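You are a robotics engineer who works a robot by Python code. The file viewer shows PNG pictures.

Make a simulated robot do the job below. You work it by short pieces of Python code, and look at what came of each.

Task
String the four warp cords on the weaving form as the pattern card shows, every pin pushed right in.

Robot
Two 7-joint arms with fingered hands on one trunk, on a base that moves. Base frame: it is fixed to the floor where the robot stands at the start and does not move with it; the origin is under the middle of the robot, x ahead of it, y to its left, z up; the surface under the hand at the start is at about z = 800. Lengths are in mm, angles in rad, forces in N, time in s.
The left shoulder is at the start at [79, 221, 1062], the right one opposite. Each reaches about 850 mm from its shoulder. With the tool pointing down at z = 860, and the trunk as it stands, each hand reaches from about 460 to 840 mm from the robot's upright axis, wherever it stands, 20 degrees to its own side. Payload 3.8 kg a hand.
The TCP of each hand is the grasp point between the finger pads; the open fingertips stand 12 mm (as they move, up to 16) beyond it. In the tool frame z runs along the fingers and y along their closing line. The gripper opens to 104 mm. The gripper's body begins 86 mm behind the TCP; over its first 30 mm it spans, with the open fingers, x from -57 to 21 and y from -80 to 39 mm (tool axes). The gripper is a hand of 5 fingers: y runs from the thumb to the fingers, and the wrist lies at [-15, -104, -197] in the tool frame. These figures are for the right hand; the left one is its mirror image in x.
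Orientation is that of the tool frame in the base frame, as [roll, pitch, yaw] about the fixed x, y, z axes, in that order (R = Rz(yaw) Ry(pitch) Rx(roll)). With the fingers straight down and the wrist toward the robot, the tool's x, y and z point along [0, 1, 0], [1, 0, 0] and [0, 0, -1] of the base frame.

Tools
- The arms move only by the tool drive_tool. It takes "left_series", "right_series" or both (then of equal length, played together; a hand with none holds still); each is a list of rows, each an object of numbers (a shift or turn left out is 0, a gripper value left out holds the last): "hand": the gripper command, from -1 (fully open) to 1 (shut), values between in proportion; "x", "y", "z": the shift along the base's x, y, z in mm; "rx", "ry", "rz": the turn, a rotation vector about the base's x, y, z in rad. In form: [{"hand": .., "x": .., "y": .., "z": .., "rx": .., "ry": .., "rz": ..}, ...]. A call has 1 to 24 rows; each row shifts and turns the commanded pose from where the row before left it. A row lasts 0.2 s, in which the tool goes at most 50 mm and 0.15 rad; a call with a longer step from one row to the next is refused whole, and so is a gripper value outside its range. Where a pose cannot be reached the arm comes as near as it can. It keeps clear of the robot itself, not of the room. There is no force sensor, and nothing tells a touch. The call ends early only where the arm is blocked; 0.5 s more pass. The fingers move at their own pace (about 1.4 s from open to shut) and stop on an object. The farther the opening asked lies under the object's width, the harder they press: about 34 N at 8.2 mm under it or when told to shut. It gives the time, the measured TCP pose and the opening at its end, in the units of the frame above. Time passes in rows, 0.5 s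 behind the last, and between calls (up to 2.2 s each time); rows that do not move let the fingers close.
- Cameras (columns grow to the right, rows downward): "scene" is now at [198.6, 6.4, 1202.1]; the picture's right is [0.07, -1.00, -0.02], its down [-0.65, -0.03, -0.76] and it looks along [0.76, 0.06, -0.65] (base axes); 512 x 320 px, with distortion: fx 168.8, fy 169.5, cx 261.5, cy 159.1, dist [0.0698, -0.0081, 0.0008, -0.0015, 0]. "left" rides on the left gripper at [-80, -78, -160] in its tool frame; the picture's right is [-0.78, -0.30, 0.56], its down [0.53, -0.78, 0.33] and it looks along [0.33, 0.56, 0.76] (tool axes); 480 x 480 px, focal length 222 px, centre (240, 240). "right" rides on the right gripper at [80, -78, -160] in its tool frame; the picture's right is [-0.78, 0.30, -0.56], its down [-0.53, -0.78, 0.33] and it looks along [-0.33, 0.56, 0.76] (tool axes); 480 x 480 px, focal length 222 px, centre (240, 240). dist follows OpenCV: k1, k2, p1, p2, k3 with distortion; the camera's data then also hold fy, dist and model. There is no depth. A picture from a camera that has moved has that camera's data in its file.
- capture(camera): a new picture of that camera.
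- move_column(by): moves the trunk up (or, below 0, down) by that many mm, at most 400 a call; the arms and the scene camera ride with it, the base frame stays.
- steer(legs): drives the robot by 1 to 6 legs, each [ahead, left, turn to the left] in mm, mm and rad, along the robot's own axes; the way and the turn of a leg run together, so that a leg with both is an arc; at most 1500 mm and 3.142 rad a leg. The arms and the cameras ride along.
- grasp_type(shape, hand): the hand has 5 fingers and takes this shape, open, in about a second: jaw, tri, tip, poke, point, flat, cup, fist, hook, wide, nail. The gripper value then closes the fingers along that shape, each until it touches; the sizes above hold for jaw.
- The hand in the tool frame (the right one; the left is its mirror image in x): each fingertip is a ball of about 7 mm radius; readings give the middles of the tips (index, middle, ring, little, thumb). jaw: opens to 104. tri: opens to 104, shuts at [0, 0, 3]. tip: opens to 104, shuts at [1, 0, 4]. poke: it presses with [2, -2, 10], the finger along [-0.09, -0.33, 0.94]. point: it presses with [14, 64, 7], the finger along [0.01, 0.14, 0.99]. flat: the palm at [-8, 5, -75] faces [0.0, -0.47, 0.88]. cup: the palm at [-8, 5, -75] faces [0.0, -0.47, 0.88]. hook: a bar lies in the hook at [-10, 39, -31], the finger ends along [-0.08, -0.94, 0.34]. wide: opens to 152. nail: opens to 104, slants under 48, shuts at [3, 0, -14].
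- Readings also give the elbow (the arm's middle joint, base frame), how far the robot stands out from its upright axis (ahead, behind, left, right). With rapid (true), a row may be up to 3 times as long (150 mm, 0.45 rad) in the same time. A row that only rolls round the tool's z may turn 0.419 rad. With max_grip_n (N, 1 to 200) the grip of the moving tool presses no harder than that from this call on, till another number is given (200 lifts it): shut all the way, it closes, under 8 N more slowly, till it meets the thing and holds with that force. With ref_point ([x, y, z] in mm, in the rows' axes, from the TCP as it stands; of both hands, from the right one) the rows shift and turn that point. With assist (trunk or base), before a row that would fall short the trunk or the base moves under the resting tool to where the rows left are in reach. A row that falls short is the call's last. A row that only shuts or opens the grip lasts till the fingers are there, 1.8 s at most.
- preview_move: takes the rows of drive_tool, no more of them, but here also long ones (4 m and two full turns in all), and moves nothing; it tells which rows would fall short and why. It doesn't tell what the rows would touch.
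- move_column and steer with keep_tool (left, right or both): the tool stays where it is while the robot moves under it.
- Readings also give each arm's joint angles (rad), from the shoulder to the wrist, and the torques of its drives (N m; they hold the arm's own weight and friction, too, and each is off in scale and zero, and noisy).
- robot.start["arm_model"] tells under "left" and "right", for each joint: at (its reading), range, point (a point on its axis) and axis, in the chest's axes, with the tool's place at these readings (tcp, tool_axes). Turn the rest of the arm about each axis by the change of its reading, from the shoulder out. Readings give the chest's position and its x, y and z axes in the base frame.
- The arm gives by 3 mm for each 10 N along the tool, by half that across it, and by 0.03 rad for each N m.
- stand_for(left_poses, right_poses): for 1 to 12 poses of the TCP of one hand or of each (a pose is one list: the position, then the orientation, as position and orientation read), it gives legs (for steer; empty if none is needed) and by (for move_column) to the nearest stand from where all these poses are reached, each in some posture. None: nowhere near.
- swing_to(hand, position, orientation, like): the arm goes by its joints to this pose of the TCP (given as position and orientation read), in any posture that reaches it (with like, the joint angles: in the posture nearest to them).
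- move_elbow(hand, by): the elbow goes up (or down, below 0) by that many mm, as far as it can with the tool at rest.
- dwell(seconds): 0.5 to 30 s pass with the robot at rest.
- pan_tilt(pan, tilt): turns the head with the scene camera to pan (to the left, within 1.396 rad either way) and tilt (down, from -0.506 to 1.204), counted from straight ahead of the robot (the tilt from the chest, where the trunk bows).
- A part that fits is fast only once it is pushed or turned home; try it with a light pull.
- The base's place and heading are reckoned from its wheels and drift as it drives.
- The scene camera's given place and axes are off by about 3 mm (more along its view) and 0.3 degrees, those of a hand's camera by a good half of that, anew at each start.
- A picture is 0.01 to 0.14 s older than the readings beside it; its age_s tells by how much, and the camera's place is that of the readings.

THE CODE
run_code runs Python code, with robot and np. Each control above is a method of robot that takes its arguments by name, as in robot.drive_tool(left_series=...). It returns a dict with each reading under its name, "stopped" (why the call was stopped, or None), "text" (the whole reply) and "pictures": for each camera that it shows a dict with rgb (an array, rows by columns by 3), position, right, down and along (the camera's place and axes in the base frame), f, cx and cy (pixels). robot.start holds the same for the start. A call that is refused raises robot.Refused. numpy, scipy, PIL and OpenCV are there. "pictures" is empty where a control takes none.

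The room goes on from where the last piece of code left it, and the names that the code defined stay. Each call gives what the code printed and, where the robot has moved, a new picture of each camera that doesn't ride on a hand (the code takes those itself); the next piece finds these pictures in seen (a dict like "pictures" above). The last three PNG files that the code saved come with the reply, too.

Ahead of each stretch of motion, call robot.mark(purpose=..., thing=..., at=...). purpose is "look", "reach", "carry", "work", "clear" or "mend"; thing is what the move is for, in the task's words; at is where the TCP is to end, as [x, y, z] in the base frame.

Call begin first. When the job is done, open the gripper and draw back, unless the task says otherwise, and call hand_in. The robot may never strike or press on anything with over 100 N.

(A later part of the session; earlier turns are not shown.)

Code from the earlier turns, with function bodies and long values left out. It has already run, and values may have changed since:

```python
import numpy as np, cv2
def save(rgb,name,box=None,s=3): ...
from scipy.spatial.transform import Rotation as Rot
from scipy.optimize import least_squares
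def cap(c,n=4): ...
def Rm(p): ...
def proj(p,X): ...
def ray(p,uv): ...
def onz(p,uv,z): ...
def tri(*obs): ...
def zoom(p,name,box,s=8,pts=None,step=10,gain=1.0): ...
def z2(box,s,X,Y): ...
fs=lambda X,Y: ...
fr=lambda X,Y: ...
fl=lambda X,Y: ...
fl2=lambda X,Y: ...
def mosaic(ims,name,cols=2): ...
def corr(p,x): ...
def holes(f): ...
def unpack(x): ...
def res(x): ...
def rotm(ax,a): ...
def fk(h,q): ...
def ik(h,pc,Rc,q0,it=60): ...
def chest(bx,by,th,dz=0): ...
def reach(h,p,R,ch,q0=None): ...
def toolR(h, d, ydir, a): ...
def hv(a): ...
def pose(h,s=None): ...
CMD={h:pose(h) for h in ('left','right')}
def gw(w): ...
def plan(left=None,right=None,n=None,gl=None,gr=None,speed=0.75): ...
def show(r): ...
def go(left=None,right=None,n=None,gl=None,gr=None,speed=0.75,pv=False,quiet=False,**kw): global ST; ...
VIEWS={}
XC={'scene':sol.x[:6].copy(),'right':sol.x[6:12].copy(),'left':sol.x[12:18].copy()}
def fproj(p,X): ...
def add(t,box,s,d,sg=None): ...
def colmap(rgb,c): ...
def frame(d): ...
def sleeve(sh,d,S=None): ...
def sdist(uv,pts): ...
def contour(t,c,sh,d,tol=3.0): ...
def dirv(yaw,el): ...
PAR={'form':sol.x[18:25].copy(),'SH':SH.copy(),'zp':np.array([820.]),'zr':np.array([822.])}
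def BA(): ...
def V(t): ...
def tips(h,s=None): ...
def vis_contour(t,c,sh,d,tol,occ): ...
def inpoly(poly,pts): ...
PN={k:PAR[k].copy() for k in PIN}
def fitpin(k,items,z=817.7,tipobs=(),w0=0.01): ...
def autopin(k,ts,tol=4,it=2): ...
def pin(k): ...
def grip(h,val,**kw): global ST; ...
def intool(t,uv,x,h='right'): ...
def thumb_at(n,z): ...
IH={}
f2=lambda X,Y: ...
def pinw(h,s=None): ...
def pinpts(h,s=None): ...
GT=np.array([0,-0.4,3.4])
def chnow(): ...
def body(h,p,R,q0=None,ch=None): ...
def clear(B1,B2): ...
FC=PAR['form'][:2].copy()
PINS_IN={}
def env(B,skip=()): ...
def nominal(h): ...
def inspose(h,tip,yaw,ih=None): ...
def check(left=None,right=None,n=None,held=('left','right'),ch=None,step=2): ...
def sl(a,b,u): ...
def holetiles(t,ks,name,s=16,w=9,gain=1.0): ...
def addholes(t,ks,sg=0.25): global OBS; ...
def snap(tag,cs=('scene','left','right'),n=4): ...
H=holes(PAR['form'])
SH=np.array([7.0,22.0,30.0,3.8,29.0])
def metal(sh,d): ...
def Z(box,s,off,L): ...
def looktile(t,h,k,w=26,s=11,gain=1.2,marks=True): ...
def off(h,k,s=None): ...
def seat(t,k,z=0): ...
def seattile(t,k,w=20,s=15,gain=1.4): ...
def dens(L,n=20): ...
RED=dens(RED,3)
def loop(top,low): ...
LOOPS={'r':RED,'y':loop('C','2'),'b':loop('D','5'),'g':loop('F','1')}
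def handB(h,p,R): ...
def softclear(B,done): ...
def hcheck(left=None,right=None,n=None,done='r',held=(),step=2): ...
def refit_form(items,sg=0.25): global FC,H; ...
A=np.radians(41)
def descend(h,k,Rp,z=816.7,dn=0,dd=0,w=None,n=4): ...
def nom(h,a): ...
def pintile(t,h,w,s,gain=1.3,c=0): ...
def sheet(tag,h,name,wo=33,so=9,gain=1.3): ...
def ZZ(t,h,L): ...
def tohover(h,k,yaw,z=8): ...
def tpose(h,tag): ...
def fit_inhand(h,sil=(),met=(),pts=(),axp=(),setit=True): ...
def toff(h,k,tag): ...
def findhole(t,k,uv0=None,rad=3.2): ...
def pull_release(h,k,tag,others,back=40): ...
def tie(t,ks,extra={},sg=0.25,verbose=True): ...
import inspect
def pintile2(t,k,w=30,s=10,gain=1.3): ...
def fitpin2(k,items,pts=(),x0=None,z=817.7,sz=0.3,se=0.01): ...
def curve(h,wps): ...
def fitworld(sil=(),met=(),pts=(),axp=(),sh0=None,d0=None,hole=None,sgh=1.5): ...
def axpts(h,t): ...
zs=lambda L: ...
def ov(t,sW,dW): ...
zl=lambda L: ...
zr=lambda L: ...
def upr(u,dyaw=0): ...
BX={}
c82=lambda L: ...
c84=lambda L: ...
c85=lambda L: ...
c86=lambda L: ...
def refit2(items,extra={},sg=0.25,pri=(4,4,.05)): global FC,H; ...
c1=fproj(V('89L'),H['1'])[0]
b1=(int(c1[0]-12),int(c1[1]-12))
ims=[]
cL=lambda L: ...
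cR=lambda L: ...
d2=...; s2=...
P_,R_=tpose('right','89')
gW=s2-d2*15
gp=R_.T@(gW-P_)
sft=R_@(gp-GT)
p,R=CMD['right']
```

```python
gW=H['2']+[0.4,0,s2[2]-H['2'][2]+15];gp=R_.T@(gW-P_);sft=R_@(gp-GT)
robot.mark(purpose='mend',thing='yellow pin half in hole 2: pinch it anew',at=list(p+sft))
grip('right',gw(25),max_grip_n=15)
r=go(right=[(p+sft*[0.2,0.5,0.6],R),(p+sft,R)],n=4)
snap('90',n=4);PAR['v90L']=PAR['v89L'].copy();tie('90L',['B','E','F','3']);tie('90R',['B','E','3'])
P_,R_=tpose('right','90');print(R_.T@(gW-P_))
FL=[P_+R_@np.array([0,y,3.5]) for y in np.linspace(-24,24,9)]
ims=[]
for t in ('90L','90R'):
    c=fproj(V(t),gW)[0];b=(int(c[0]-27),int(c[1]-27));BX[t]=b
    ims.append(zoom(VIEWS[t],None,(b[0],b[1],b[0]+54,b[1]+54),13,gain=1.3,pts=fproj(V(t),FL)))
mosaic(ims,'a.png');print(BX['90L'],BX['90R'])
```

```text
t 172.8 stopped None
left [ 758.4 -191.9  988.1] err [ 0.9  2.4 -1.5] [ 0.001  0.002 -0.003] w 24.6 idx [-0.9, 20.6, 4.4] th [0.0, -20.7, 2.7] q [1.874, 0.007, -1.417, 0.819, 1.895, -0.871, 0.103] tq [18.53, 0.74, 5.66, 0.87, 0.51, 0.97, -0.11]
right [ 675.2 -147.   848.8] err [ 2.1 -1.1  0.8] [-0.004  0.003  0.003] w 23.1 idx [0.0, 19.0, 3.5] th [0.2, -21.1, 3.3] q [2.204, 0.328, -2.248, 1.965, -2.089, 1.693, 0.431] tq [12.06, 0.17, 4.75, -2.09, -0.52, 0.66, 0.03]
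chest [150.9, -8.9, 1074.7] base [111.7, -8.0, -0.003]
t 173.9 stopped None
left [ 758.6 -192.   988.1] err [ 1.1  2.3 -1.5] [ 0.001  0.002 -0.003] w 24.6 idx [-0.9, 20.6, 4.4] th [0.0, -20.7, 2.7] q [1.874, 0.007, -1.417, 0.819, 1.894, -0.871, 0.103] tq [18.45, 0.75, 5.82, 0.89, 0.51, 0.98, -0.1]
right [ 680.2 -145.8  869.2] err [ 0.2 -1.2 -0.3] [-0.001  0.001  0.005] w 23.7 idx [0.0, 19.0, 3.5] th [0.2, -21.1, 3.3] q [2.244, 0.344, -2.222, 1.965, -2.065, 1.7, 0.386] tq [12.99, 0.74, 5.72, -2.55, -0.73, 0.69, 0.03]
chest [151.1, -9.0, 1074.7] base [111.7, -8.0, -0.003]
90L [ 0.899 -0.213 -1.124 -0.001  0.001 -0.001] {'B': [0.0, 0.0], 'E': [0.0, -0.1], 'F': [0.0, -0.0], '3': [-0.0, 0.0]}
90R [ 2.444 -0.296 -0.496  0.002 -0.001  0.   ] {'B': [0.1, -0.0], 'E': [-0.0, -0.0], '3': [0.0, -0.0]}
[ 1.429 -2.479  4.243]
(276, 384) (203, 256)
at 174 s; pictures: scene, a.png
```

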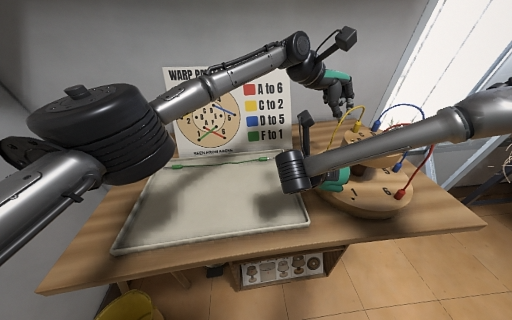

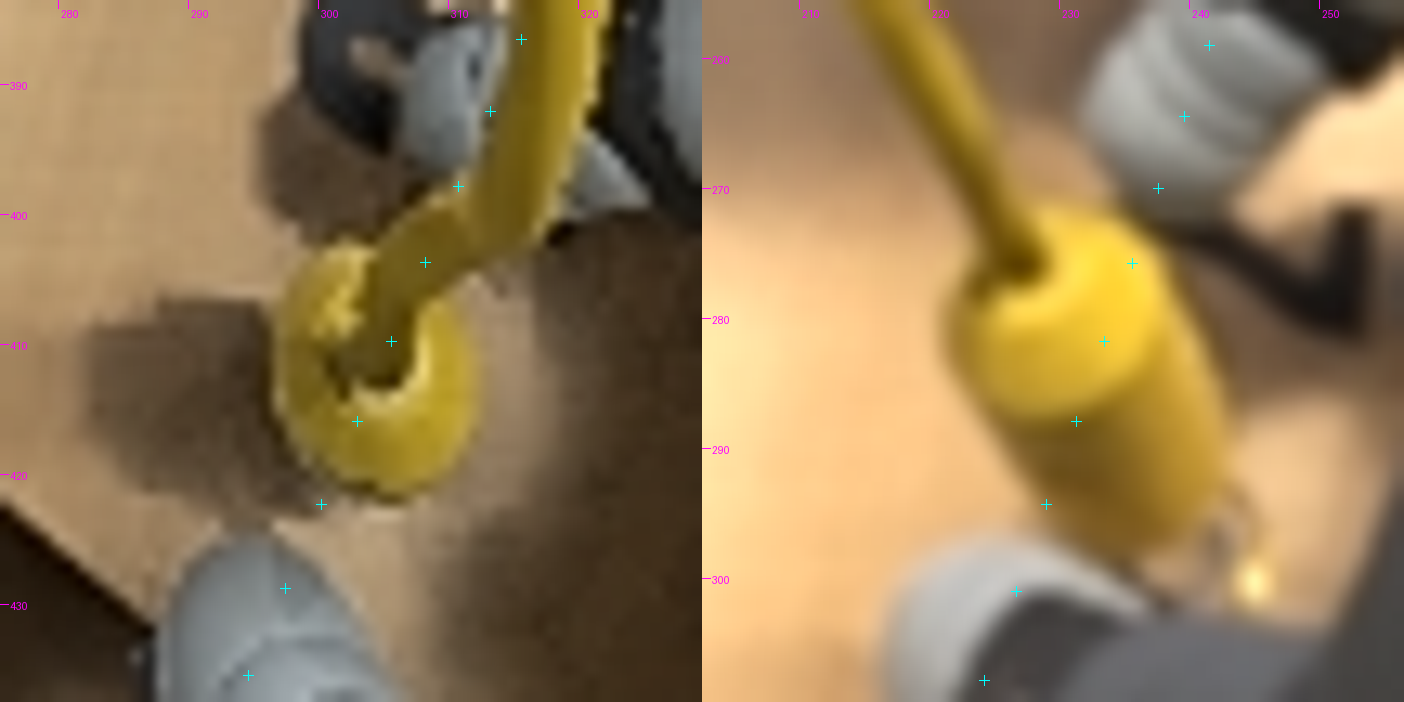

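```python
p,R=CMD['right']
r=go(right=[(p+[0.3,1.2,0],R)],n=2,gr=1,max_grip_n=16);r=grip('right',1)
snap('91',n=4);tie('91L',['B','E','F','3']);tie('91R',['B','E','3'])
P_,R_=tpose('right','91');print(R_.T@(gW-P_))
FL=[P_+R_@np.array([0,y,3.5]) for y in np.linspace(-24,24,9)]
mosaic([zoom(VIEWS[t],None,(b[0],b[1],b[0]+54,b[1]+54),13,gain=1.3,pts=fproj(V(t),FL)) for t,b in (('91L',BX['90L']),('91R',BX['90R']))],'a.png')
```

```text
t 175.9 stopped None
left [ 758.6 -192.1  988. ] err [ 1.1  2.2 -1.6] [ 0.001  0.002 -0.003] w 24.6 idx [-0.9, 20.6, 4.4] th [0.0, -20.7, 2.7] q [1.874, 0.007, -1.417, 0.819, 1.894, -0.871, 0.105] tq [18.4, 0.78, 5.74, 0.82, 0.5, 1.0, -0.1]
right [ 681.4 -144.3  870. ] err [ 1.1 -0.9  0.5] [-0.001  0.001  0.005] w 9.9 idx [1.9, 12.1, 4.1] th [0.1, -12.2, 1.3] q [2.241, 0.34, -2.218, 1.958, -2.063, 1.7, 0.384] tq [14.16, 0.61, 6.02, -3.05, -1.18, 0.97, 0.14]
chest [151.2, -9.1, 1074.7] base [111.7, -8.0, -0.003]
t 176.2 stopped None
left [ 758.6 -192.1  988. ] err [ 1.1  2.2 -1.6] [ 0.001  0.002 -0.003] w 24.6 idx [-0.9, 20.6, 4.4] th [0.0, -20.7, 2.7] q [1.874, 0.007, -1.417, 0.819, 1.894, -0.871, 0.105] tq [18.52, 0.68, 5.7, 0.85, 0.5, 1.0, -0.12]
right [ 681.4 -144.4  870. ] err [ 1.1 -1.   0.5] [-0.001  0.001  0.005] w 9.9 idx [1.9, 12.1, 4.1] th [0.0, -11.5, 2.6] q [2.241, 0.34, -2.218, 1.958, -2.063, 1.7, 0.384] tq [14.27, 0.58, 6.39, -2.94, -1.22, 0.95, 0.16]
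chest [151.2, -9.1, 1074.7] base [111.7, -8.0, -0.003]
91L [ 0.947 -0.004 -1.08   0.     0.001 -0.002] {'B': [0.0, 0.0], 'E': [0.0, -0.0], 'F': [0.0, -0.0], '3': [-0.0, 0.0]}
91R [ 0.459  1.145 -1.331  0.001 -0.001 -0.001] {'B': [0.0, -0.0], 'E': [0.0, -0.1], '3': [-0.0, 0.1]}
[-0.815  1.313  2.928]
at 176 s; pictures: scene, a.png
```

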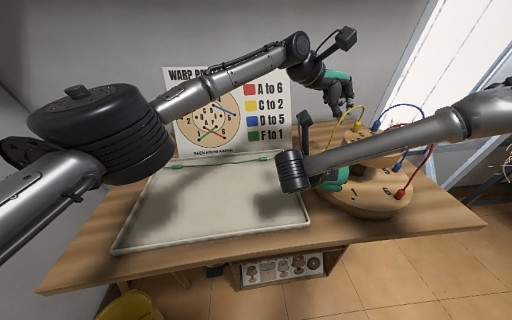

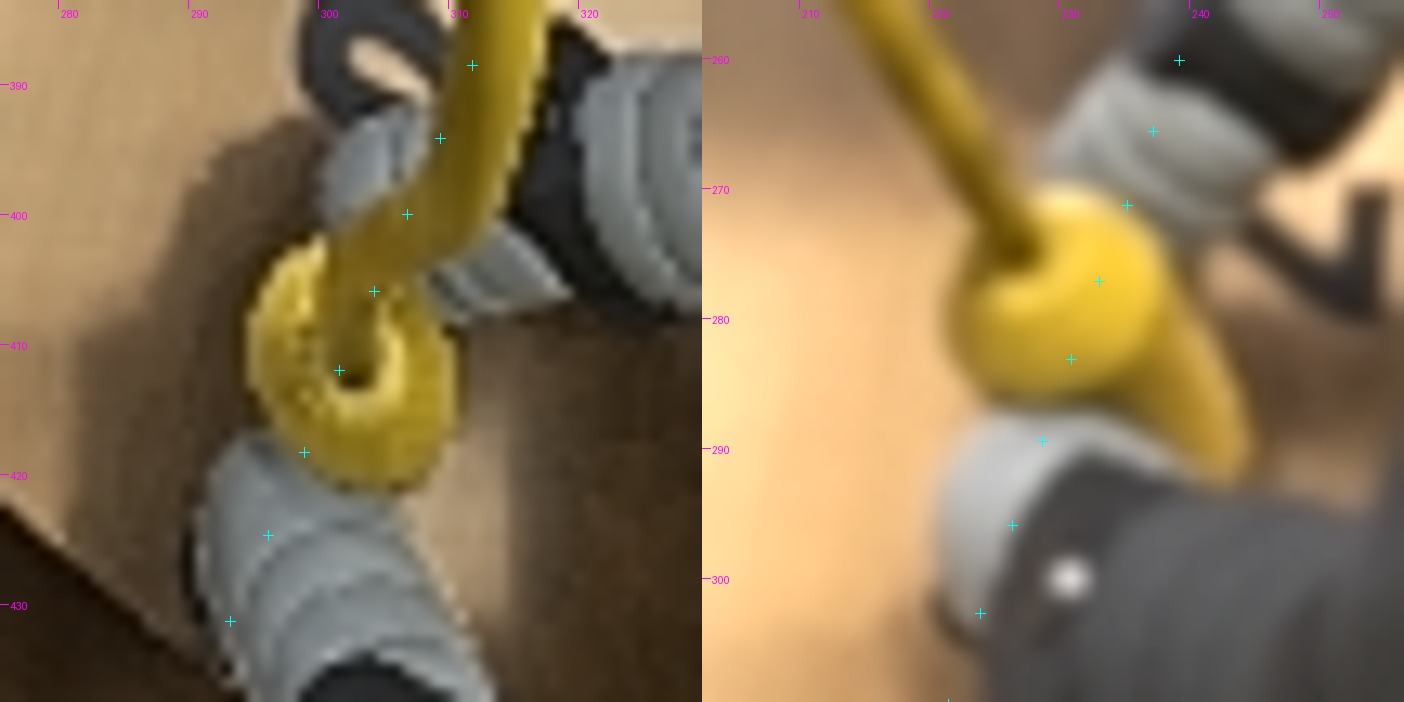

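```python
p,R=CMD['right'];p2=p+[-0.2,-0.3,-12]
robot.mark(purpose='work',thing='yellow pin: push home in hole 2',at=list(p+[0,0,-18]))
r=go(right=[(p2,R)],n=4,max_grip_n=22)
snap('92',n=4);tie('92L',['B','E','F','3']);tie('92R',['B','E','3'])
P_,R_=tpose('right','92');print(P_,R_.T@(H['2']+[0,0,18]-P_))
FL=[P_+R_@np.array([0,y,3.5]) for y in np.linspace(-24,24,9)]
mosaic([zoom(VIEWS[t],None,(b[0],b[1],b[0]+54,b[1]+54),13,gain=1.3,pts=pp_) for t,b,pp_ in (('92L',BX['90L'],fproj(V('92L'),FL)),('92R',BX['90R'],fproj(V('92R'),sleeve(H['2'],np.array([0,0,-1.]))[:48:3])))],'a.png')
```

```text
t 177.5 stopped None
left [ 758.9 -192.8  986.6] err [ 1.4  1.5 -3. ] [ 0.001  0.002 -0.003] w 24.6 idx [-0.9, 20.6, 4.4] th [0.0, -20.7, 2.7] q [1.869, 0.005, -1.417, 0.815, 1.895, -0.869, 0.099] tq [19.07, 0.9, 5.61, 1.19, 0.48, 0.98, -0.06]
right [ 680.1 -145.4  863.5] err [ 0.  -1.7  6. ] [-0.006 -0.005  0.005] w 9.5 idx [0.7, 10.8, 4.6] th [2.3, -12.4, 2.5] q [2.227, 0.325, -2.241, 1.951, -2.075, 1.688, 0.408] tq [9.7, 0.09, 4.66, -0.89, 0.2, -0.53, -0.22]
chest [150.5, -8.1, 1077.0] base [111.7, -8.0, -0.003]
92L [ 1.108 -0.197 -1.259 -0.     0.    -0.001] {'B': [0.0, 0.0], 'E': [0.0, -0.1], 'F': [0.0, 0.0], '3': [-0.0, 0.0]}
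92R [ 0.709  1.45  -0.541 -0.     0.001 -0.001] {'B': [-0.0, 0.0], 'E': [0.0, -0.0], '3': [0.0, 0.1]}
[ 678.891 -144.17   862.788] [-4.155  0.147  7.418]
at 177 s; pictures: scene, a.png
```

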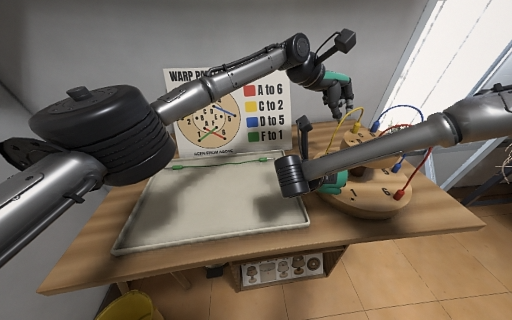

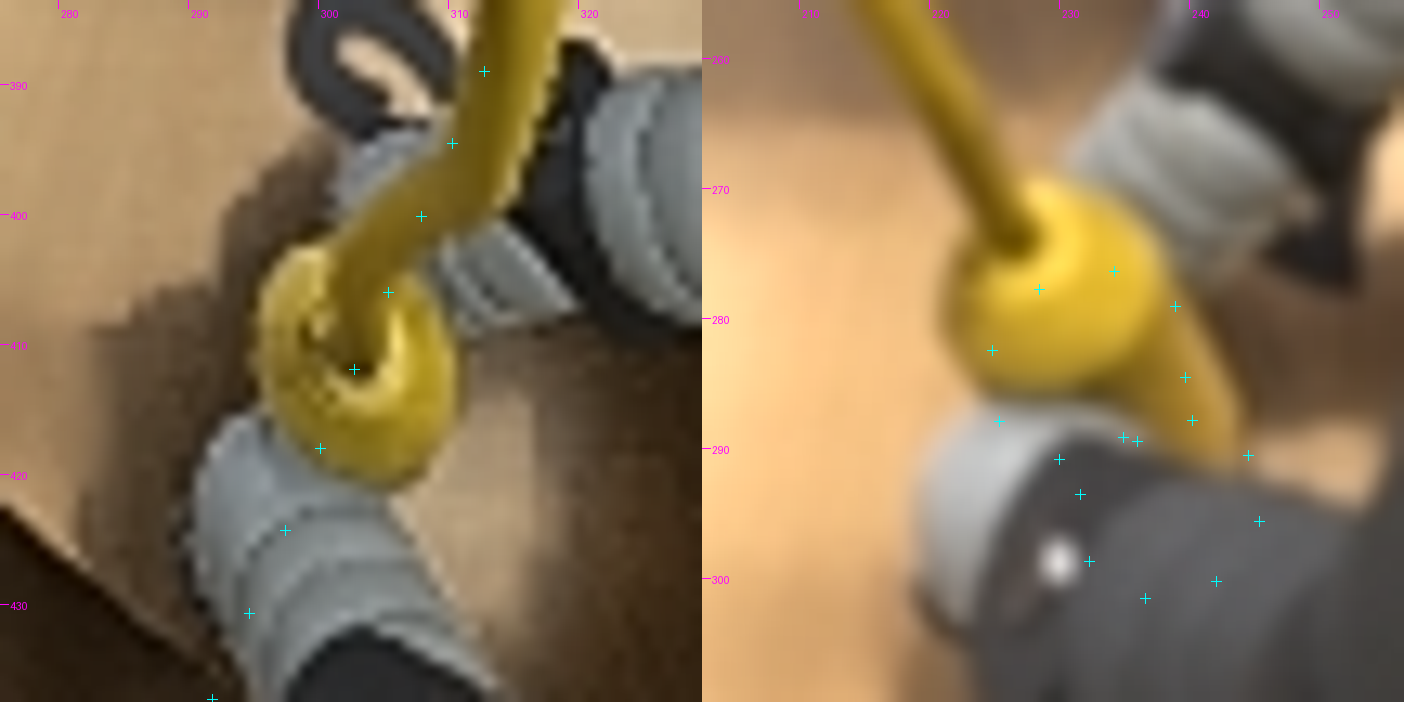

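```python
p,R=CMD['right'];p2=p+[0.3,0.2,-13.5]
r=go(right=[(p2,R)],n=5,max_grip_n=24)
snap('93',n=4);tie('93L',['B','E','F','3']);tie('93R',['B','E','3'])
P_,R_=tpose('right','93');print(P_,R_.T@(H['2']+[0,0,15]-P_))
FL=[P_+R_@np.array([0,y,3.5]) for y in np.linspace(-24,24,9)]
mosaic([zoom(VIEWS[t],None,(b[0],b[1],b[0]+54,b[1]+54),13,gain=1.3,pts=pp_) for t,b,pp_ in (('93L',BX['90L'],fproj(V('93L'),FL)),('93R',BX['90R'],fproj(V('93R'),sleeve(H['2'],np.array([0,0,-1.]))[:48:3])))],'a.png')
```

```text
t 178.7 stopped None
left [ 757.8 -193.   989.4] err [ 0.3  1.3 -0.2] [-0.001 -0.002 -0.002] w 24.6 idx [-0.9, 20.6, 4.4] th [0.0, -20.7, 2.7] q [1.871, 0.005, -1.417, 0.815, 1.895, -0.869, 0.101] tq [18.45, 0.86, 5.83, 0.87, 0.49, 0.98, -0.1]
right [ 681.6 -143.8  850.7] err [ 1.2 -0.3  6.7] [-0.003 -0.008  0.001] w 9.4 idx [0.7, 10.8, 4.6] th [2.4, -12.5, 2.1] q [2.203, 0.314, -2.251, 1.937, -2.089, 1.681, 0.428] tq [7.86, -1.27, 4.19, -0.73, 0.21, -1.06, -0.22]
chest [150.3, -8.2, 1077.0] base [111.7, -8.0, -0.003]
93L [ 0.934 -0.212 -1.463  0.     0.001 -0.002] {'B': [0.0, 0.1], 'E': [0.0, -0.0], 'F': [0.0, -0.0], '3': [-0.1, 0.0]}
93R [ 0.513  1.259 -0.646  0.001  0.002 -0.   ] {'B': [-0.0, 0.0], 'E': [0.0, -0.0], '3': [0.0, 0.1]}
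[ 680.438 -142.808  850.271] [2.104 1.34  0.059]
at 179 s; pictures: scene, a.png
```

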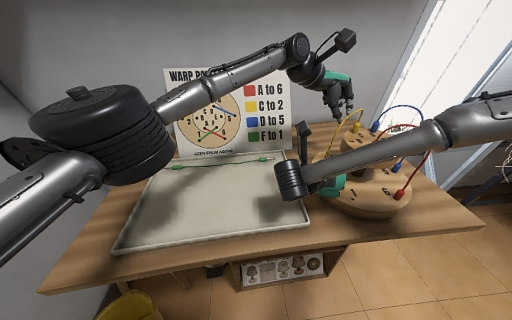

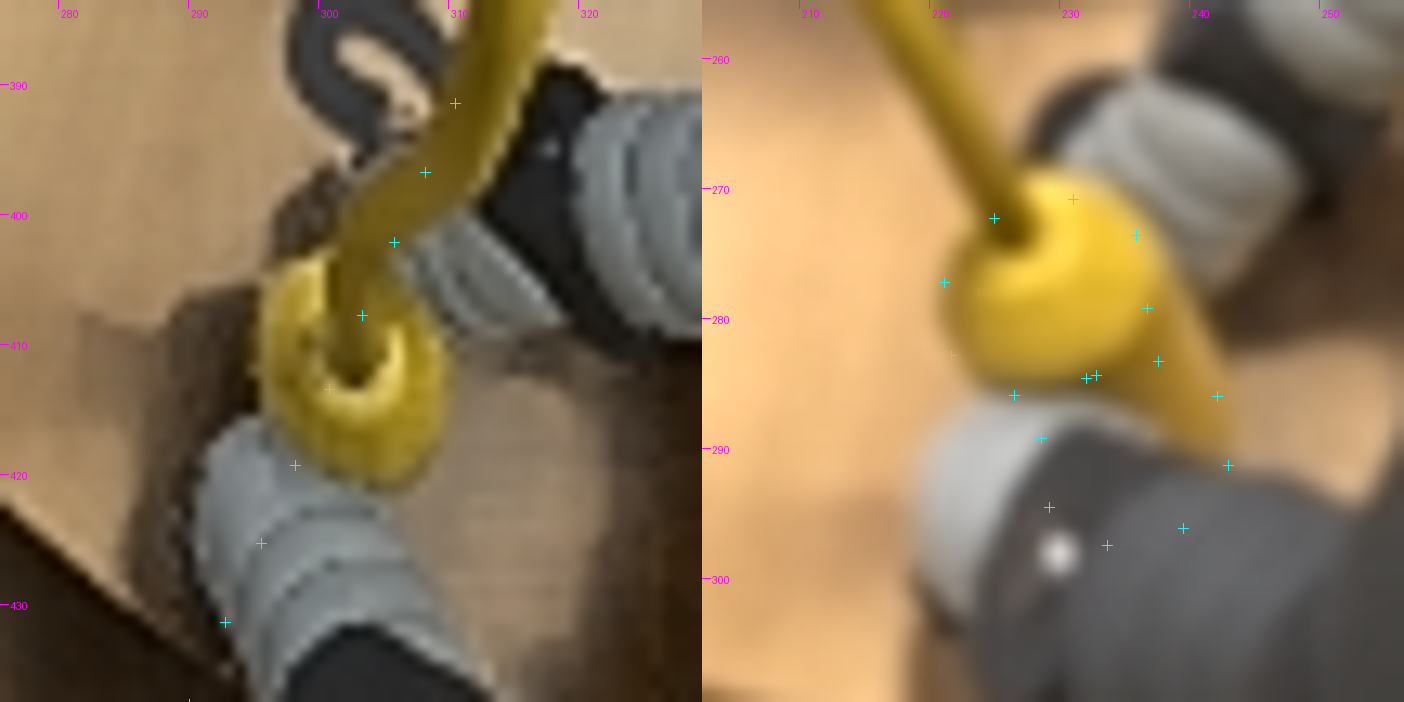

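```python
p,R=CMD['right'];p2=p+[0,0,-4]
r=go(right=[(p2,R)],n=2,max_grip_n=26)
snap('94',n=4);tie('94L',['B','E','F','3']);tie('94R',['B','E','3'])
P_,R_=tpose('right','94');print(P_)
mosaic([zoom(VIEWS[t],None,(b[0],b[1],b[0]+54,b[1]+54),13,gain=1.3,pts=fproj(V(t),sleeve(H['2'],np.array([0,0,-1.]))[:48:3])) for t,b in (('94L',BX['90L']),('94R',BX['90R']))],'a.png')
```

```text
t 179.5 stopped None
left [ 757.2 -194.2  988.6] err [-0.3  0.1 -1. ] [-0.001 -0.002 -0.002] w 24.6 idx [-0.9, 20.6, 4.4] th [0.0, -20.7, 2.7] q [1.869, 0.007, -1.417, 0.817, 1.894, -0.869, 0.101] tq [18.44, 1.34, 5.88, 1.01, 0.5, 0.98, -0.1]
right [ 680.7 -145.8  849.6] err [ 0.3 -2.3  9.6] [-0.005 -0.012  0.   ] w 9.5 idx [2.2, 11.1, 3.8] th [2.4, -12.5, 2.1] q [2.197, 0.312, -2.253, 1.936, -2.094, 1.681, 0.433] tq [6.21, -0.26, 2.36, 0.11, 0.87, -1.85, -0.37]
chest [148.6, -8.4, 1076.2] base [111.7, -8.0, -0.003]
94L [ 0.757 -0.088 -1.776  0.     0.     0.001] {'B': [0.0, 0.1], 'E': [0.1, -0.1], 'F': [0.0, -0.0], '3': [-0.1, 0.0]}
94R [ 2.163 -0.369  1.741 -0.002 -0.001 -0.004] {'B': [0.1, -0.0], 'E': [-0.2, 0.0], '3': [0.1, -0.0]}
[ 679.252 -147.266  847.83 ]
at 180 s; pictures: scene, a.png
```

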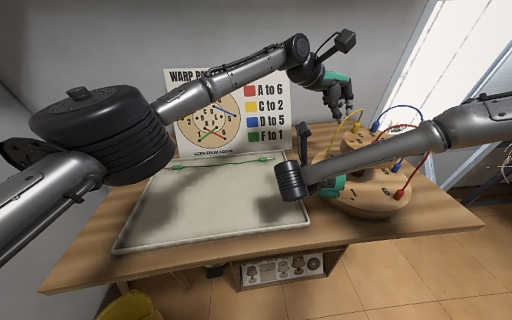

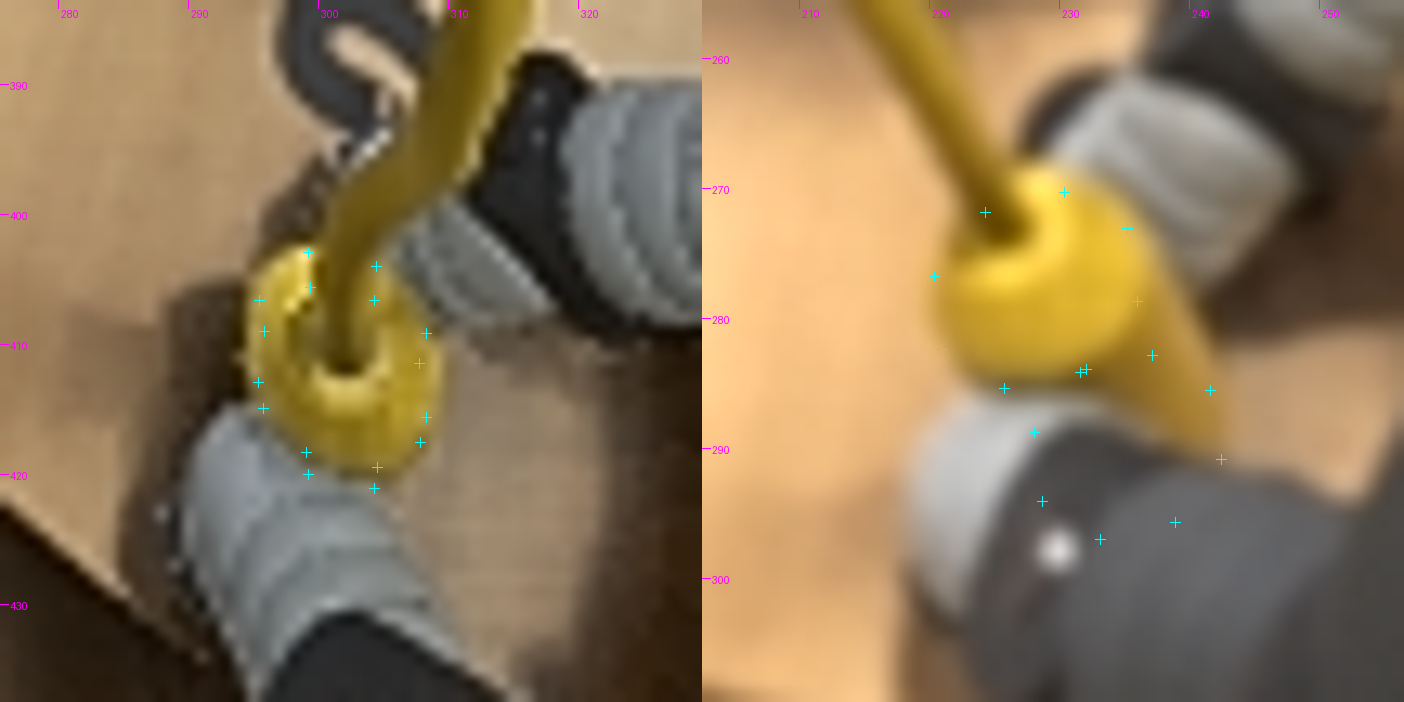

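```python
R=CMD['right'][1];pa=CMD['right'][0].copy();z0=pose('right')[0][2];pa[2]=z0+3.4
robot.mark(purpose='work',thing='pin in hole 2: light pull',at=list(pa))
go(right=[(pa,R)],n=3)
pb=pa-R[:,2]*38+[0,4,0]
hcheck(None,[(pb,R)],4,done='rb',step=3)
robot.mark(purpose='clear',thing='pin in hole 2',at=list(pb))
grip('right',gw(26));go(right=[(pb,R)],n=4);PINS_IN['2']=1
snap('95',n=6);tie('95L',['B','E','F','3']);tie('95R',['B','E','3'])
mosaic([seattile('95L','2',w=25,s=14),seattile('95R','2',w=25,s=14)],'a.png')
mosaic([zoom(VIEWS['95L'],None,(200,220,440,460),3,gain=1.2),zoom(VIEWS['95R'],None,(80,60,360,340),2,gain=1.1)],'b.png')
```

```text
t 180.4 stopped None
left [ 760.4 -192.7  987.8] err [ 2.9  1.6 -1.8] [-0.002  0.001 -0.002] w 24.6 idx [-0.9, 20.6, 4.4] th [0.0, -20.7, 2.7] q [1.871, 0.007, -1.417, 0.819, 1.894, -0.869, 0.103] tq [19.08, 1.09, 5.67, 1.0, 0.5, 0.99, -0.08]
right [ 681.8 -145.4  852.5] err [ 1.4 -1.9 -0.5] [-0.     0.003 -0.   ] w 9.0 idx [1.2, 11.0, 4.1] th [0.4, -11.3, 2.9] q [2.21, 0.318, -2.244, 1.939, -2.079, 1.682, 0.415] tq [15.04, -0.14, 7.81, -2.27, -1.33, 0.62, 0.19]
chest [151.4, -9.0, 1077.0] base [111.8, -8.0, -0.003]
 0 | l [ 758. -194.  990.] m0.37 (23, 'ttip', 'pinC') (64, 'itip', 'b') | r [ 676. -143.  857.] m0.30 (9, 'litp', 'low') (97, 'palm', 'r') (81, 'fore', 'cam') 
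 3 | l [ 758. -194.  990.] m0.36 (23, 'ttip', 'pinC') (64, 'itip', 'b') | r [ 652. -139.  878.] m0.28 (32, 'itip', 'low') (92, 'iprox', 'r') (77, 'fore', 'cam') 
t 181.9 stopped None
left [ 760.1 -192.2  987.9] err [ 2.6  2.1 -1.7] [-0.002  0.001 -0.002] w 24.6 idx [-0.9, 20.6, 4.4] th [0.0, -20.7, 2.7] q [1.871, 0.007, -1.417, 0.819, 1.894, -0.869, 0.101] tq [18.58, 0.65, 5.77, 0.78, 0.51, 0.98, -0.09]
right [ 681.1 -144.3  854.6] err [ 0.7 -0.8  1.6] [0.002 0.002 0.003] w 28.9 idx [-0.3, 20.9, 4.8] th [0.0, -21.0, 2.5] q [2.21, 0.319, -2.243, 1.939, -2.08, 1.679, 0.415] tq [12.9, 0.52, 5.47, -2.26, -0.73, 0.76, 0.04]
chest [150.8, -8.9, 1076.9] base [111.7, -8.0, -0.003]
t 183.2 stopped None
left [ 760.1 -192.2  987.8] err [ 2.6  2.1 -1.8] [-0.002  0.001 -0.002] w 24.6 idx [-0.9, 20.6, 4.4] th [0.0, -20.7, 2.7] q [1.869, 0.007, -1.417, 0.819, 1.894, -0.869, 0.101] tq [18.71, 0.88, 5.71, 1.08, 0.49, 1.0, -0.08]
right [ 653.7 -139.5  878.9] err [ 2.  -0.8  0.9] [0.002 0.002 0.003] w 29.2 idx [-0.3, 20.9, 4.8] th [0.0, -21.0, 2.5] q [2.267, 0.347, -2.197, 2.047, -2.026, 1.747, 0.442] tq [12.0, -0.07, 5.57, -2.51, -0.72, 0.79, 0.03]
chest [150.8, -9.0, 1076.9] base [111.7, -8.0, -0.003]
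95L [ 1.063 -0.106 -2.137 -0.001  0.002 -0.   ] {'B': [-0.0, 0.0], 'E': [-0.0, -0.1], 'F': [0.1, -0.0], '3': [-0.1, 0.0]}
95R [-2.431  3.484 -1.401  0.004  0.012  0.003] {'B': [-0.1, 0.1], 'E': [0.2, -0.1], '3': [0.0, 0.0]}
at 183 s; pictures: scene, a.png, b.png
```

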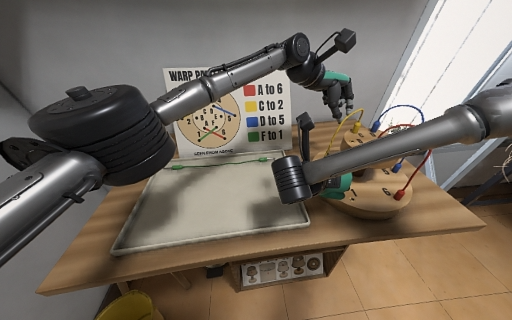

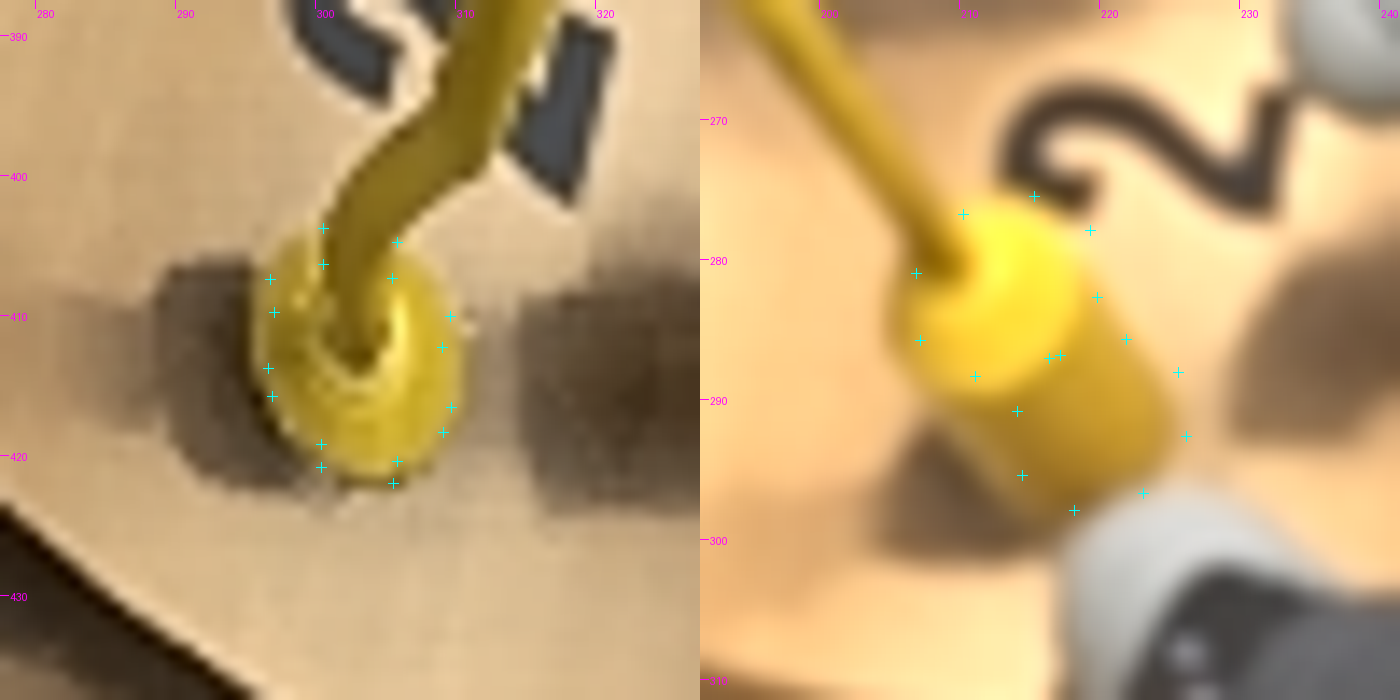

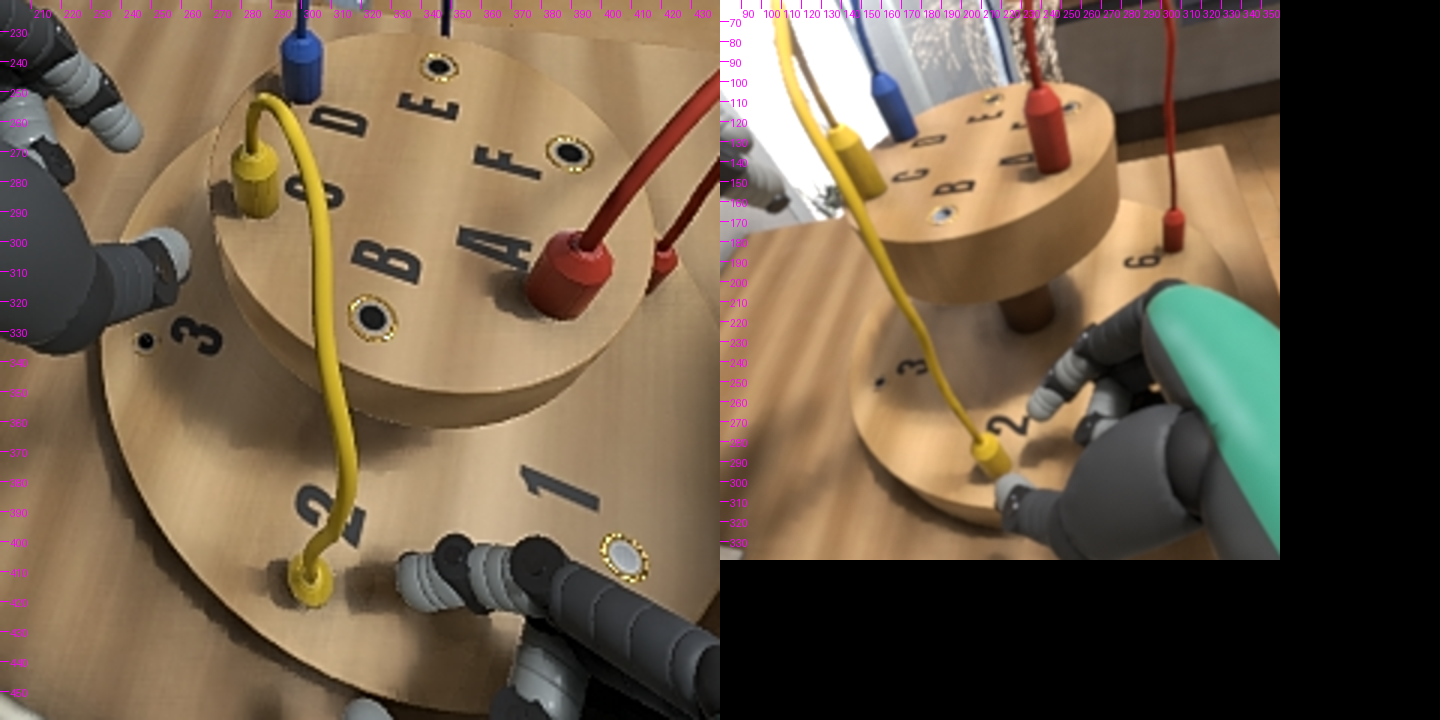

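```python
LOOPS['y']=loop('C','2');LOOPS['b']=loop('D','5')
RED0=RED.copy();LOOPS['r']=RED+np.linspace(H['A']-[646,-233.6,951.37],H['6']-[606,-318.6,836.79],len(RED))*[1,1,0]
IH['right']=nom('right',41);IH['left']=nom('left',49)
for a in (41,50):
  for yr in (-10,0,10,20,30):
    s=''
    for z in (8,-SH[4]):
        p,R=inspose('right',H['F']+[0,0,z],yr,nom('right',a));B,e,mg=body('right',p,R);B=handB('right',p,R)+B[12:]
        s+=' | m%.2f %s %s'%(mg,softclear(B,'r')[1],softclear(B,'b'))
    print(a,yr,s)
for yl in (-20,-10,0,10,20,30):
    s=''
    for z in (8,-SH[4]):
        p,R=inspose('left',H['1']+[0,0,z],yl);B,e,mg=body('left',p,R);B=handB('left',p,R)+B[12:]
        s+=' | m%.2f %s %s'%(mg,env(B[2:]),softclear(B,'ry'))
    print(yl,s)
mosaic([zoom(VIEWS['95L'],None,(240,120,480,440),2,gain=1.2,pts=fproj(V('95L'),np.vstack([LOOPS[c] for c in 'ryb']))),zoom(VIEWS['95S'],None,(300,85,450,215),5,gain=1.1,pts=fproj(V('95S'),np.vstack([LOOPS[c] for c in 'ryb'])))],'a.png')
```

```text
41 -10  | m0.53 (-9, 'thumb', 'r') ((64, 'idip', 'D'), (26, 'midp', 'b')) | m0.51 (-10, 'thumb2', 'r') ((56, 'idip', 'D'), (24, 'ringp', 'b'))
41 0  | m0.33 (-6, 'thumb', 'r') ((60, 'idip', 'D'), (17, 'ringp', 'b')) | m0.25 (-6, 'thumb2', 'r') ((49, 'ipip', 'D'), (15, 'litp', 'b'))
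41 10  | m0.19 (-1, 'thumb', 'r') ((58, 'idip', 'D'), (6, 'litp', 'b')) | m0.14 (1, 'thumb2', 'r') ((42, 'ipip', 'D'), (5, 'litp', 'b'))
41 20  | m0.12 (4, 'thumb', 'r') ((53, 'midp', 'D'), (-2, 'litp', 'b')) | m0.07 (9, 'thumb2', 'r') ((35, 'ipip', 'D'), (5, 'litp', 'b'))
41 30  | m0.00 (9, 'thumb', 'r') ((46, 'midp', 'D'), (0, 'litp', 'b')) | m0.00 (14, 'thumb', 'r') ((31, 'ipip', 'D'), (-10, 'palm', 'b'))
50 -10  | m0.52 (-10, 'thumb', 'r') ((64, 'idip', 'D'), (27, 'midp', 'b')) | m0.49 (-9, 'thumb2', 'r') ((54, 'ipip', 'D'), (25, 'ringp', 'b'))
50 0  | m0.44 (-5, 'thumb', 'r') ((61, 'idip', 'D'), (19, 'ringp', 'b')) | m0.39 (-10, 'thumb2', 'r') ((47, 'ipip', 'D'), (15, 'litp', 'b'))
50 10  | m0.22 (-2, 'thumb', 'r') ((58, 'idip', 'D'), (10, 'litp', 'b')) | m0.16 (-3, 'thumb2', 'r') ((41, 'ipip', 'D'), (5, 'litp', 'b'))
50 20  | m0.10 (3, 'thumb', 'r') ((56, 'midp', 'D'), (0, 'litp', 'b')) | m0.05 (4, 'thumb2', 'r') ((36, 'ipip', 'D'), (5, 'litp', 'b'))
50 30  | m0.00 (7, 'thumb', 'r') ((50, 'midp', 'D'), (-5, 'litp', 'b')) | m0.00 (12, 'thumb', 'r') ((31, 'midp', 'D'), (-7, 'palm', 'b'))
-20  | m0.70 (3, 'ipip', 'top') ((32, 'ipip', 'A'), (26, 'litp', 'y')) | m0.70 (16, 'litp', 'low') ((21, 'litp', '2'), (26, 'litp', 'y'))
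-10  | m0.66 (10, 'ipip', 'top') ((37, 'ipip', 'A'), (37, 'litp', 'y')) | m0.66 (16, 'litp', 'low') ((32, 'litp', '2'), (36, 'litp', 'y'))
0  | m0.61 (17, 'ipip', 'top') ((43, 'ipip', 'A'), (46, 'ringp', 'y')) | m0.59 (16, 'litp', 'low') ((41, 'ringp', '2'), (45, 'ringp', 'y'))
10  | m0.52 (24, 'ipip', 'top') ((49, 'ipip', 'A'), (54, 'midp', 'y')) | m0.51 (-1, 'fore', 'table') ((49, 'midp', '2'), (53, 'midp', 'y'))
20  | m0.41 (23, 'fore', 'table') ((55, 'ipip', 'A'), (58, 'ipip', 'y')) | m0.40 (-19, 'fore', 'table') ((55, 'ipip', '2'), (58, 'ipip', 'y'))
30  | m0.27 (5, 'fore', 'table') ((61, 'ipip', 'A'), (63, 'ipip', 'y')) | m0.27 (18, 'idip', 'low') ((59, 'ipip', '2'), (62, 'ipip', 'y'))
at 183 s; pictures: a.png
```

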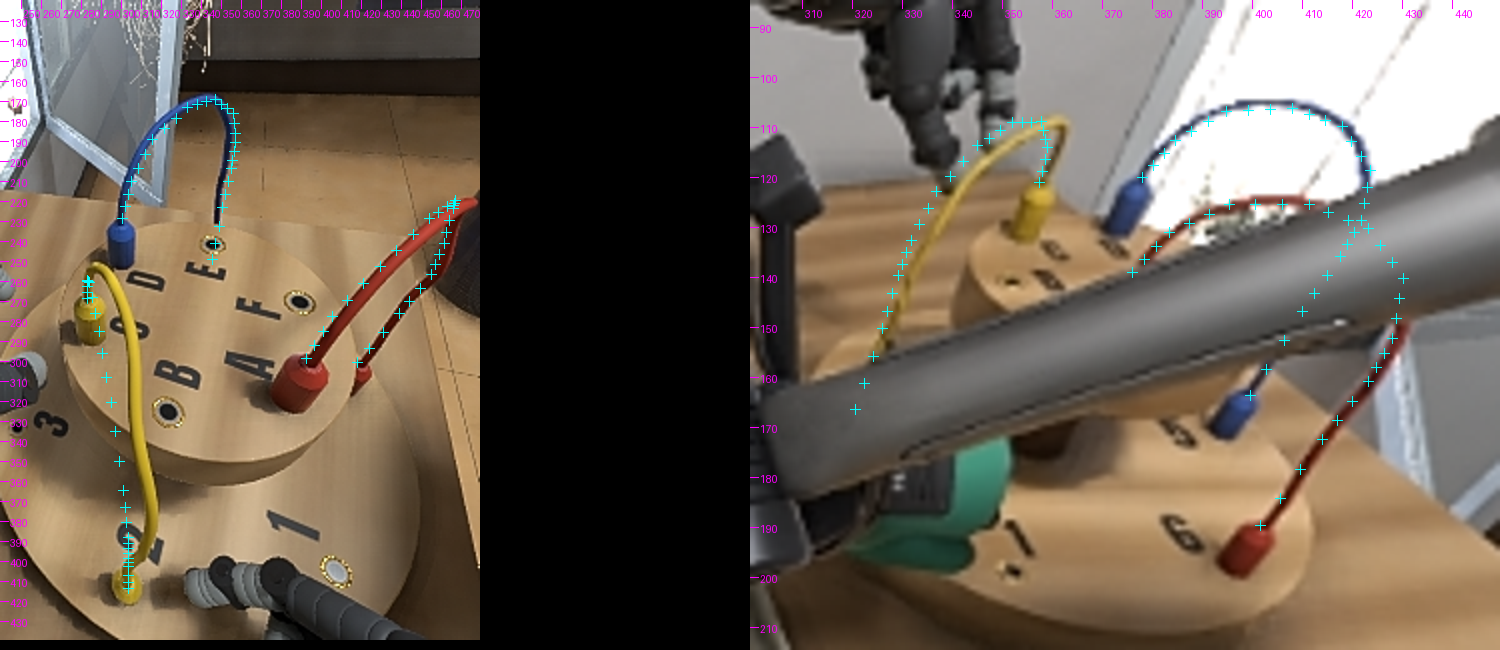

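```python
g,d=pin('gR');Rp=toolR('right',d,[1,0,0],A);ph=g+[0,0,22]-Rp@GT
gl_,dl=pin('gL');RwL=toolR('left',dl,[1,0,0],np.radians(10));pwl=gl_+[0,50,80]
p0,R0=CMD['right'];l0,L0=CMD['left']
WL=[(l0+[5,40,22],sl(L0,RwL,.05),3),([745,0,1020],sl(L0,RwL,.4),9),([720,220,975],sl(L0,RwL,.8),16),(pwl,RwL,22),(pwl,RwL,24)]
WR=[(p0+[-5,6,4],sl(R0,Rp,.02),3),([650,-95,900],sl(R0,Rp,.2),9),([700,-25,900],sl(R0,Rp,.6),16),(ph+[-12,0,20],sl(R0,Rp,.93),22),(ph,Rp,24)]
print(Rot.from_matrix(Rp@R0.T).magnitude(),Rot.from_matrix(RwL@L0.T).magnitude())
hcheck(WL,WR,24,done='rby',step=1)
out,_,_=plan(WL,WR,24);print(robot.preview_move(**out)['text'])
```

```text
2.253957443392363 1.1614381685995274
 0 | l [ 759. -191.  993.] m0.37 (26, 'itip', 'pinC') (30, 'ttip', 'y') | r [ 651. -138.  878.] m0.28 (16, 'itip', 'pin2') (21, 'itip', 'y') (80, 'fore', 'cam') 
 1 | l [ 761. -181. 1001.] m0.39 (34, 'itip', 'pinC') (34, 'thumb', 'y') | r [ 649. -137.  879.] m0.28 (17, 'itip', 'pin2') (23, 'itip', 'y') (87, 'fore', 'wrist') 
 2 | l [ 762. -166. 1009.] m0.43 (47, 'itip', 'pinC') (42, 'thumb', 'y') | r [ 647. -135.  881.] m0.28 (19, 'itip', 'pin2') (24, 'itip', 'y') (97, 'fore', 'wrist') 
 3 | l [ 762. -148. 1012.] m0.48 (63, 'itip', 'pinC') (52, 'thumb', 'y') | r [ 647. -132.  883.] m0.28 (19, 'itip', 'pin2') (24, 'itip', 'y') (104, 'fore', 'cam') 
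 4 | l [ 761. -125. 1015.] m0.55 (84, 'itip', 'pinC') (61, 'ttip', 'y') | r [ 647. -127.  886.] m0.28 (19, 'itip', 'pin2') (23, 'itip', 'y') (103, 'wrist', 'cam') 
 5 | l [ 758.  -99. 1017.] m0.63 (109, 'itip', 'top') (75, 'ttip', 'y') | r [ 647. -121.  890.] m0.28 (21, 'itip', 'pin2') (24, 'itip', 'y') (96, 'wrist', 'cam') 
 6 | l [ 754.  -69. 1019.] m0.72 (128, 'litp', 'card') (96, 'ttip', 'y') | r [ 648. -113.  895.] m0.28 (25, 'itip', 'pin2') (27, 'itip', 'y') (91, 'wrist', 'cam') 
 7 | l [ 750.  -38. 1020.] m0.79 (130, 'litp', 'card') (120, 'ttip', 'y') | r [ 649. -105.  898.] m0.28 (30, 'itip', 'pin2') (31, 'idip', 'y') (83, 'thbase', 'cam') 
 8 | l [ 746.   -7. 1020.] m0.76 (132, 'litp', 'card') (147, 'ttip', 'y') | r [650. -97. 900.] m0.28 (36, 'itip', 'pin2') (34, 'idip', 'y') (76, 'thbase', 'cam') 
 9 | l [ 742.   25. 1019.] m0.73 (133, 'litp', 'card') (175, 'ttip', 'y') | r [652. -88. 900.] m0.29 (42, 'itip', 'pin2') (35, 'ipip', 'y') (71, 'thbase', 'cam') 
10 | l [ 738.   59. 1015.] m0.70 (133, 'litp', 'card') (205, 'ttip', 'y') | r [657. -78. 900.] m0.29 (49, 'itip', 'pin2') (38, 'ipip', 'y') (64, 'thbase', 'cam') 
11 | l [ 734.   94. 1009.] m0.68 (131, 'litp', 'card') (237, 'ttip', 'y') | r [665. -67. 900.] m0.31 (58, 'itip', 'pin2') (44, 'midp', 'y') (59, 'thbase', 'cam') 
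12 | l [ 729.  130. 1001.] m0.65 (128, 'ringp', 'card') (262, 'cam', 'y') | r [674. -56. 900.] m0.32 (61, 'ttip', 'table') (49, 'ringp', 'y') (56, 'thbase', 'cam') 
13 | l [725. 165. 991.] m0.63 (124, 'ringp', 'card') (274, 'cam', 'y') | r [684. -44. 900.] m0.33 (61, 'ttip', 'table') (54, 'litp', 'y') (56, 'thbase', 'cam') 
14 | l [722. 199. 982.] m0.61 (118, 'ipip', 'card') (286, 'cam', 'y') | r [694. -33. 900.] m0.35 (61, 'ttip', 'table') (62, 'litp', 'y') (59, 'thbase', 'cam') 
15 | l [719. 229. 972.] m0.60 (111, 'ipip', 'card') (298, 'cam', 'y') | r [703. -22. 900.] m0.37 (61, 'ttip', 'table') (76, 'litp', 'y') (65, 'thbase', 'cam') 
16 | l [717. 263. 957.] m0.61 (101, 'ipip', 'card') (316, 'cam', 'y') | r [712.  -9. 897.] m0.39 (58, 'ttip', 'table') (95, 'litp', 'y') (61, 'cam', 'wrist') 
17 | l [714. 297. 939.] m0.63 (90, 'ipip', 'card') (337, 'cam', 'y') | r [722.   5. 891.] m0.37 (53, 'ttip', 'table') (118, 'litp', 'y') (56, 'cam', 'wrist') 
18 | l [712. 329. 920.] m0.65 (78, 'ipip', 'card') (355, 'cam', 'y') | r [732.  18. 883.] m0.31 (45, 'ttip', 'table') (142, 'litp', 'y') (55, 'cam', 'wrist') 
19 | l [711. 352. 906.] m0.67 (69, 'ipip', 'card') (368, 'cam', 'y') | r [742.  28. 874.] m0.26 (37, 'ttip', 'table') (160, 'fore', 'y') (55, 'cam', 'wrist') 
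20 | l [710. 364. 898.] m0.67 (63, 'itip', 'table') (372, 'cam', 'y') | r [750.  34. 864.] m0.22 (28, 'ttip', 'table') (157, 'fore', 'y') (51, 'cam', 'wrist') 
21 | l [710. 365. 898.] m0.66 (63, 'ttip', 'table') (371, 'cam', 'y') | r [757.  34. 855.] m0.20 (20, 'ttip', 'table') (153, 'fore', 'y') (49, 'cam', 'wrist') 
22 | l [710. 365. 898.] m0.66 (63, 'ttip', 'table') (371, 'cam', 'y') | r [762.  34. 846.] m0.18 (12, 'ttip', 'table') (152, 'fore', 'y') (50, 'cam', 'wrist') 
23 | l [710. 365. 898.] m0.66 (63, 'ttip', 'table') (371, 'cam', 'y') | r [764.  34. 842.] m0.17 (8, 'ttip', 'table') (151, 'fore', 'y') (50, 'cam', 'wrist') 
every row is in reach
left fingertips at the last pose, as now bent (base frame): [[730.0, 370.0, 892.0], [707.0, 365.0, 945.0], [701.0, 379.0, 955.0], [698.0, 388.0, 964.0], [690.0, 362.0, 893.0]]
right fingertips at the last pose, as now bent (base frame): [[787.0, 34.0, 840.0], [759.0, 56.0, 884.0], [756.0, 50.0, 901.0], [756.0, 45.0, 913.0], [746.0, 27.0, 841.0]]
at 183 s; pictures: scene
```

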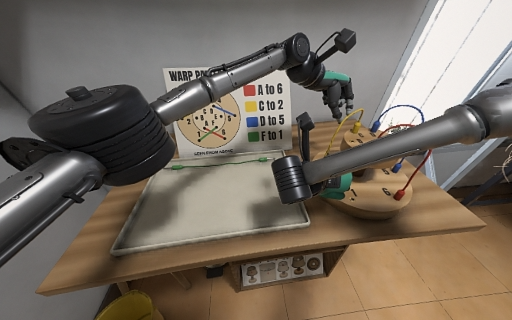

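```python
robot.mark(purpose='reach',thing='green cord: its two pins',at=list(ph))
r=go(WL,WR,24,gl=gw(22),gr=gw(22))
snap('96')
P0={k:PN[k].copy() for k in ('gR','gL')}
autopin('gR',['96R']);autopin('gL',['96L'])
mosaic([pintile2('96R','gR'),pintile2('96L','gL')],'a.png')
```

```text
t 188.7 stopped None
left [712.4 365.4 897.4] err [ 2.4  0.6 -0.3] [-0.    -0.001  0.   ] w 20.7 idx [1.0, 18.7, 4.0] th [0.1, -19.4, 2.9] q [2.251, 1.178, -2.018, 1.775, 1.127, -1.168, 0.848] tq [12.95, -3.46, 7.6, -0.57, -0.48, 0.41, -0.08]
right [763.   34.3 842.5] err [-1.2  0.5  0.3] [-0.005  0.004 -0.004] w 22.5 idx [0.0, 17.9, 3.7] th [0.5, -19.4, 4.0] q [1.855, -0.206, -1.88, 0.932, -2.267, 1.491, -2.318] tq [16.44, 0.58, 4.97, -1.92, -1.04, 0.19, 0.16]
chest [150.9, -8.2, 1074.4] base [111.7, -8.0, -0.003]
gR [766.022  20.289 817.507  -1.423   0.002] moved [-0.771  2.562 -0.14  -0.036  0.002] rms 1.44
gR [766.653  19.316 817.425  -1.392  -0.002] moved [ 0.631 -0.973 -0.082  0.031 -0.004] rms 1.42
gL [705.077 327.062 817.659   1.755   0.   ] moved [-2.083 -1.422 -0.037 -0.022 -0.   ] rms 0.48
gL [705.15  327.417 817.635   1.746   0.001] moved [ 0.073  0.354 -0.024 -0.009  0.001] rms 0.51
at 189 s; pictures: scene, a.png
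```

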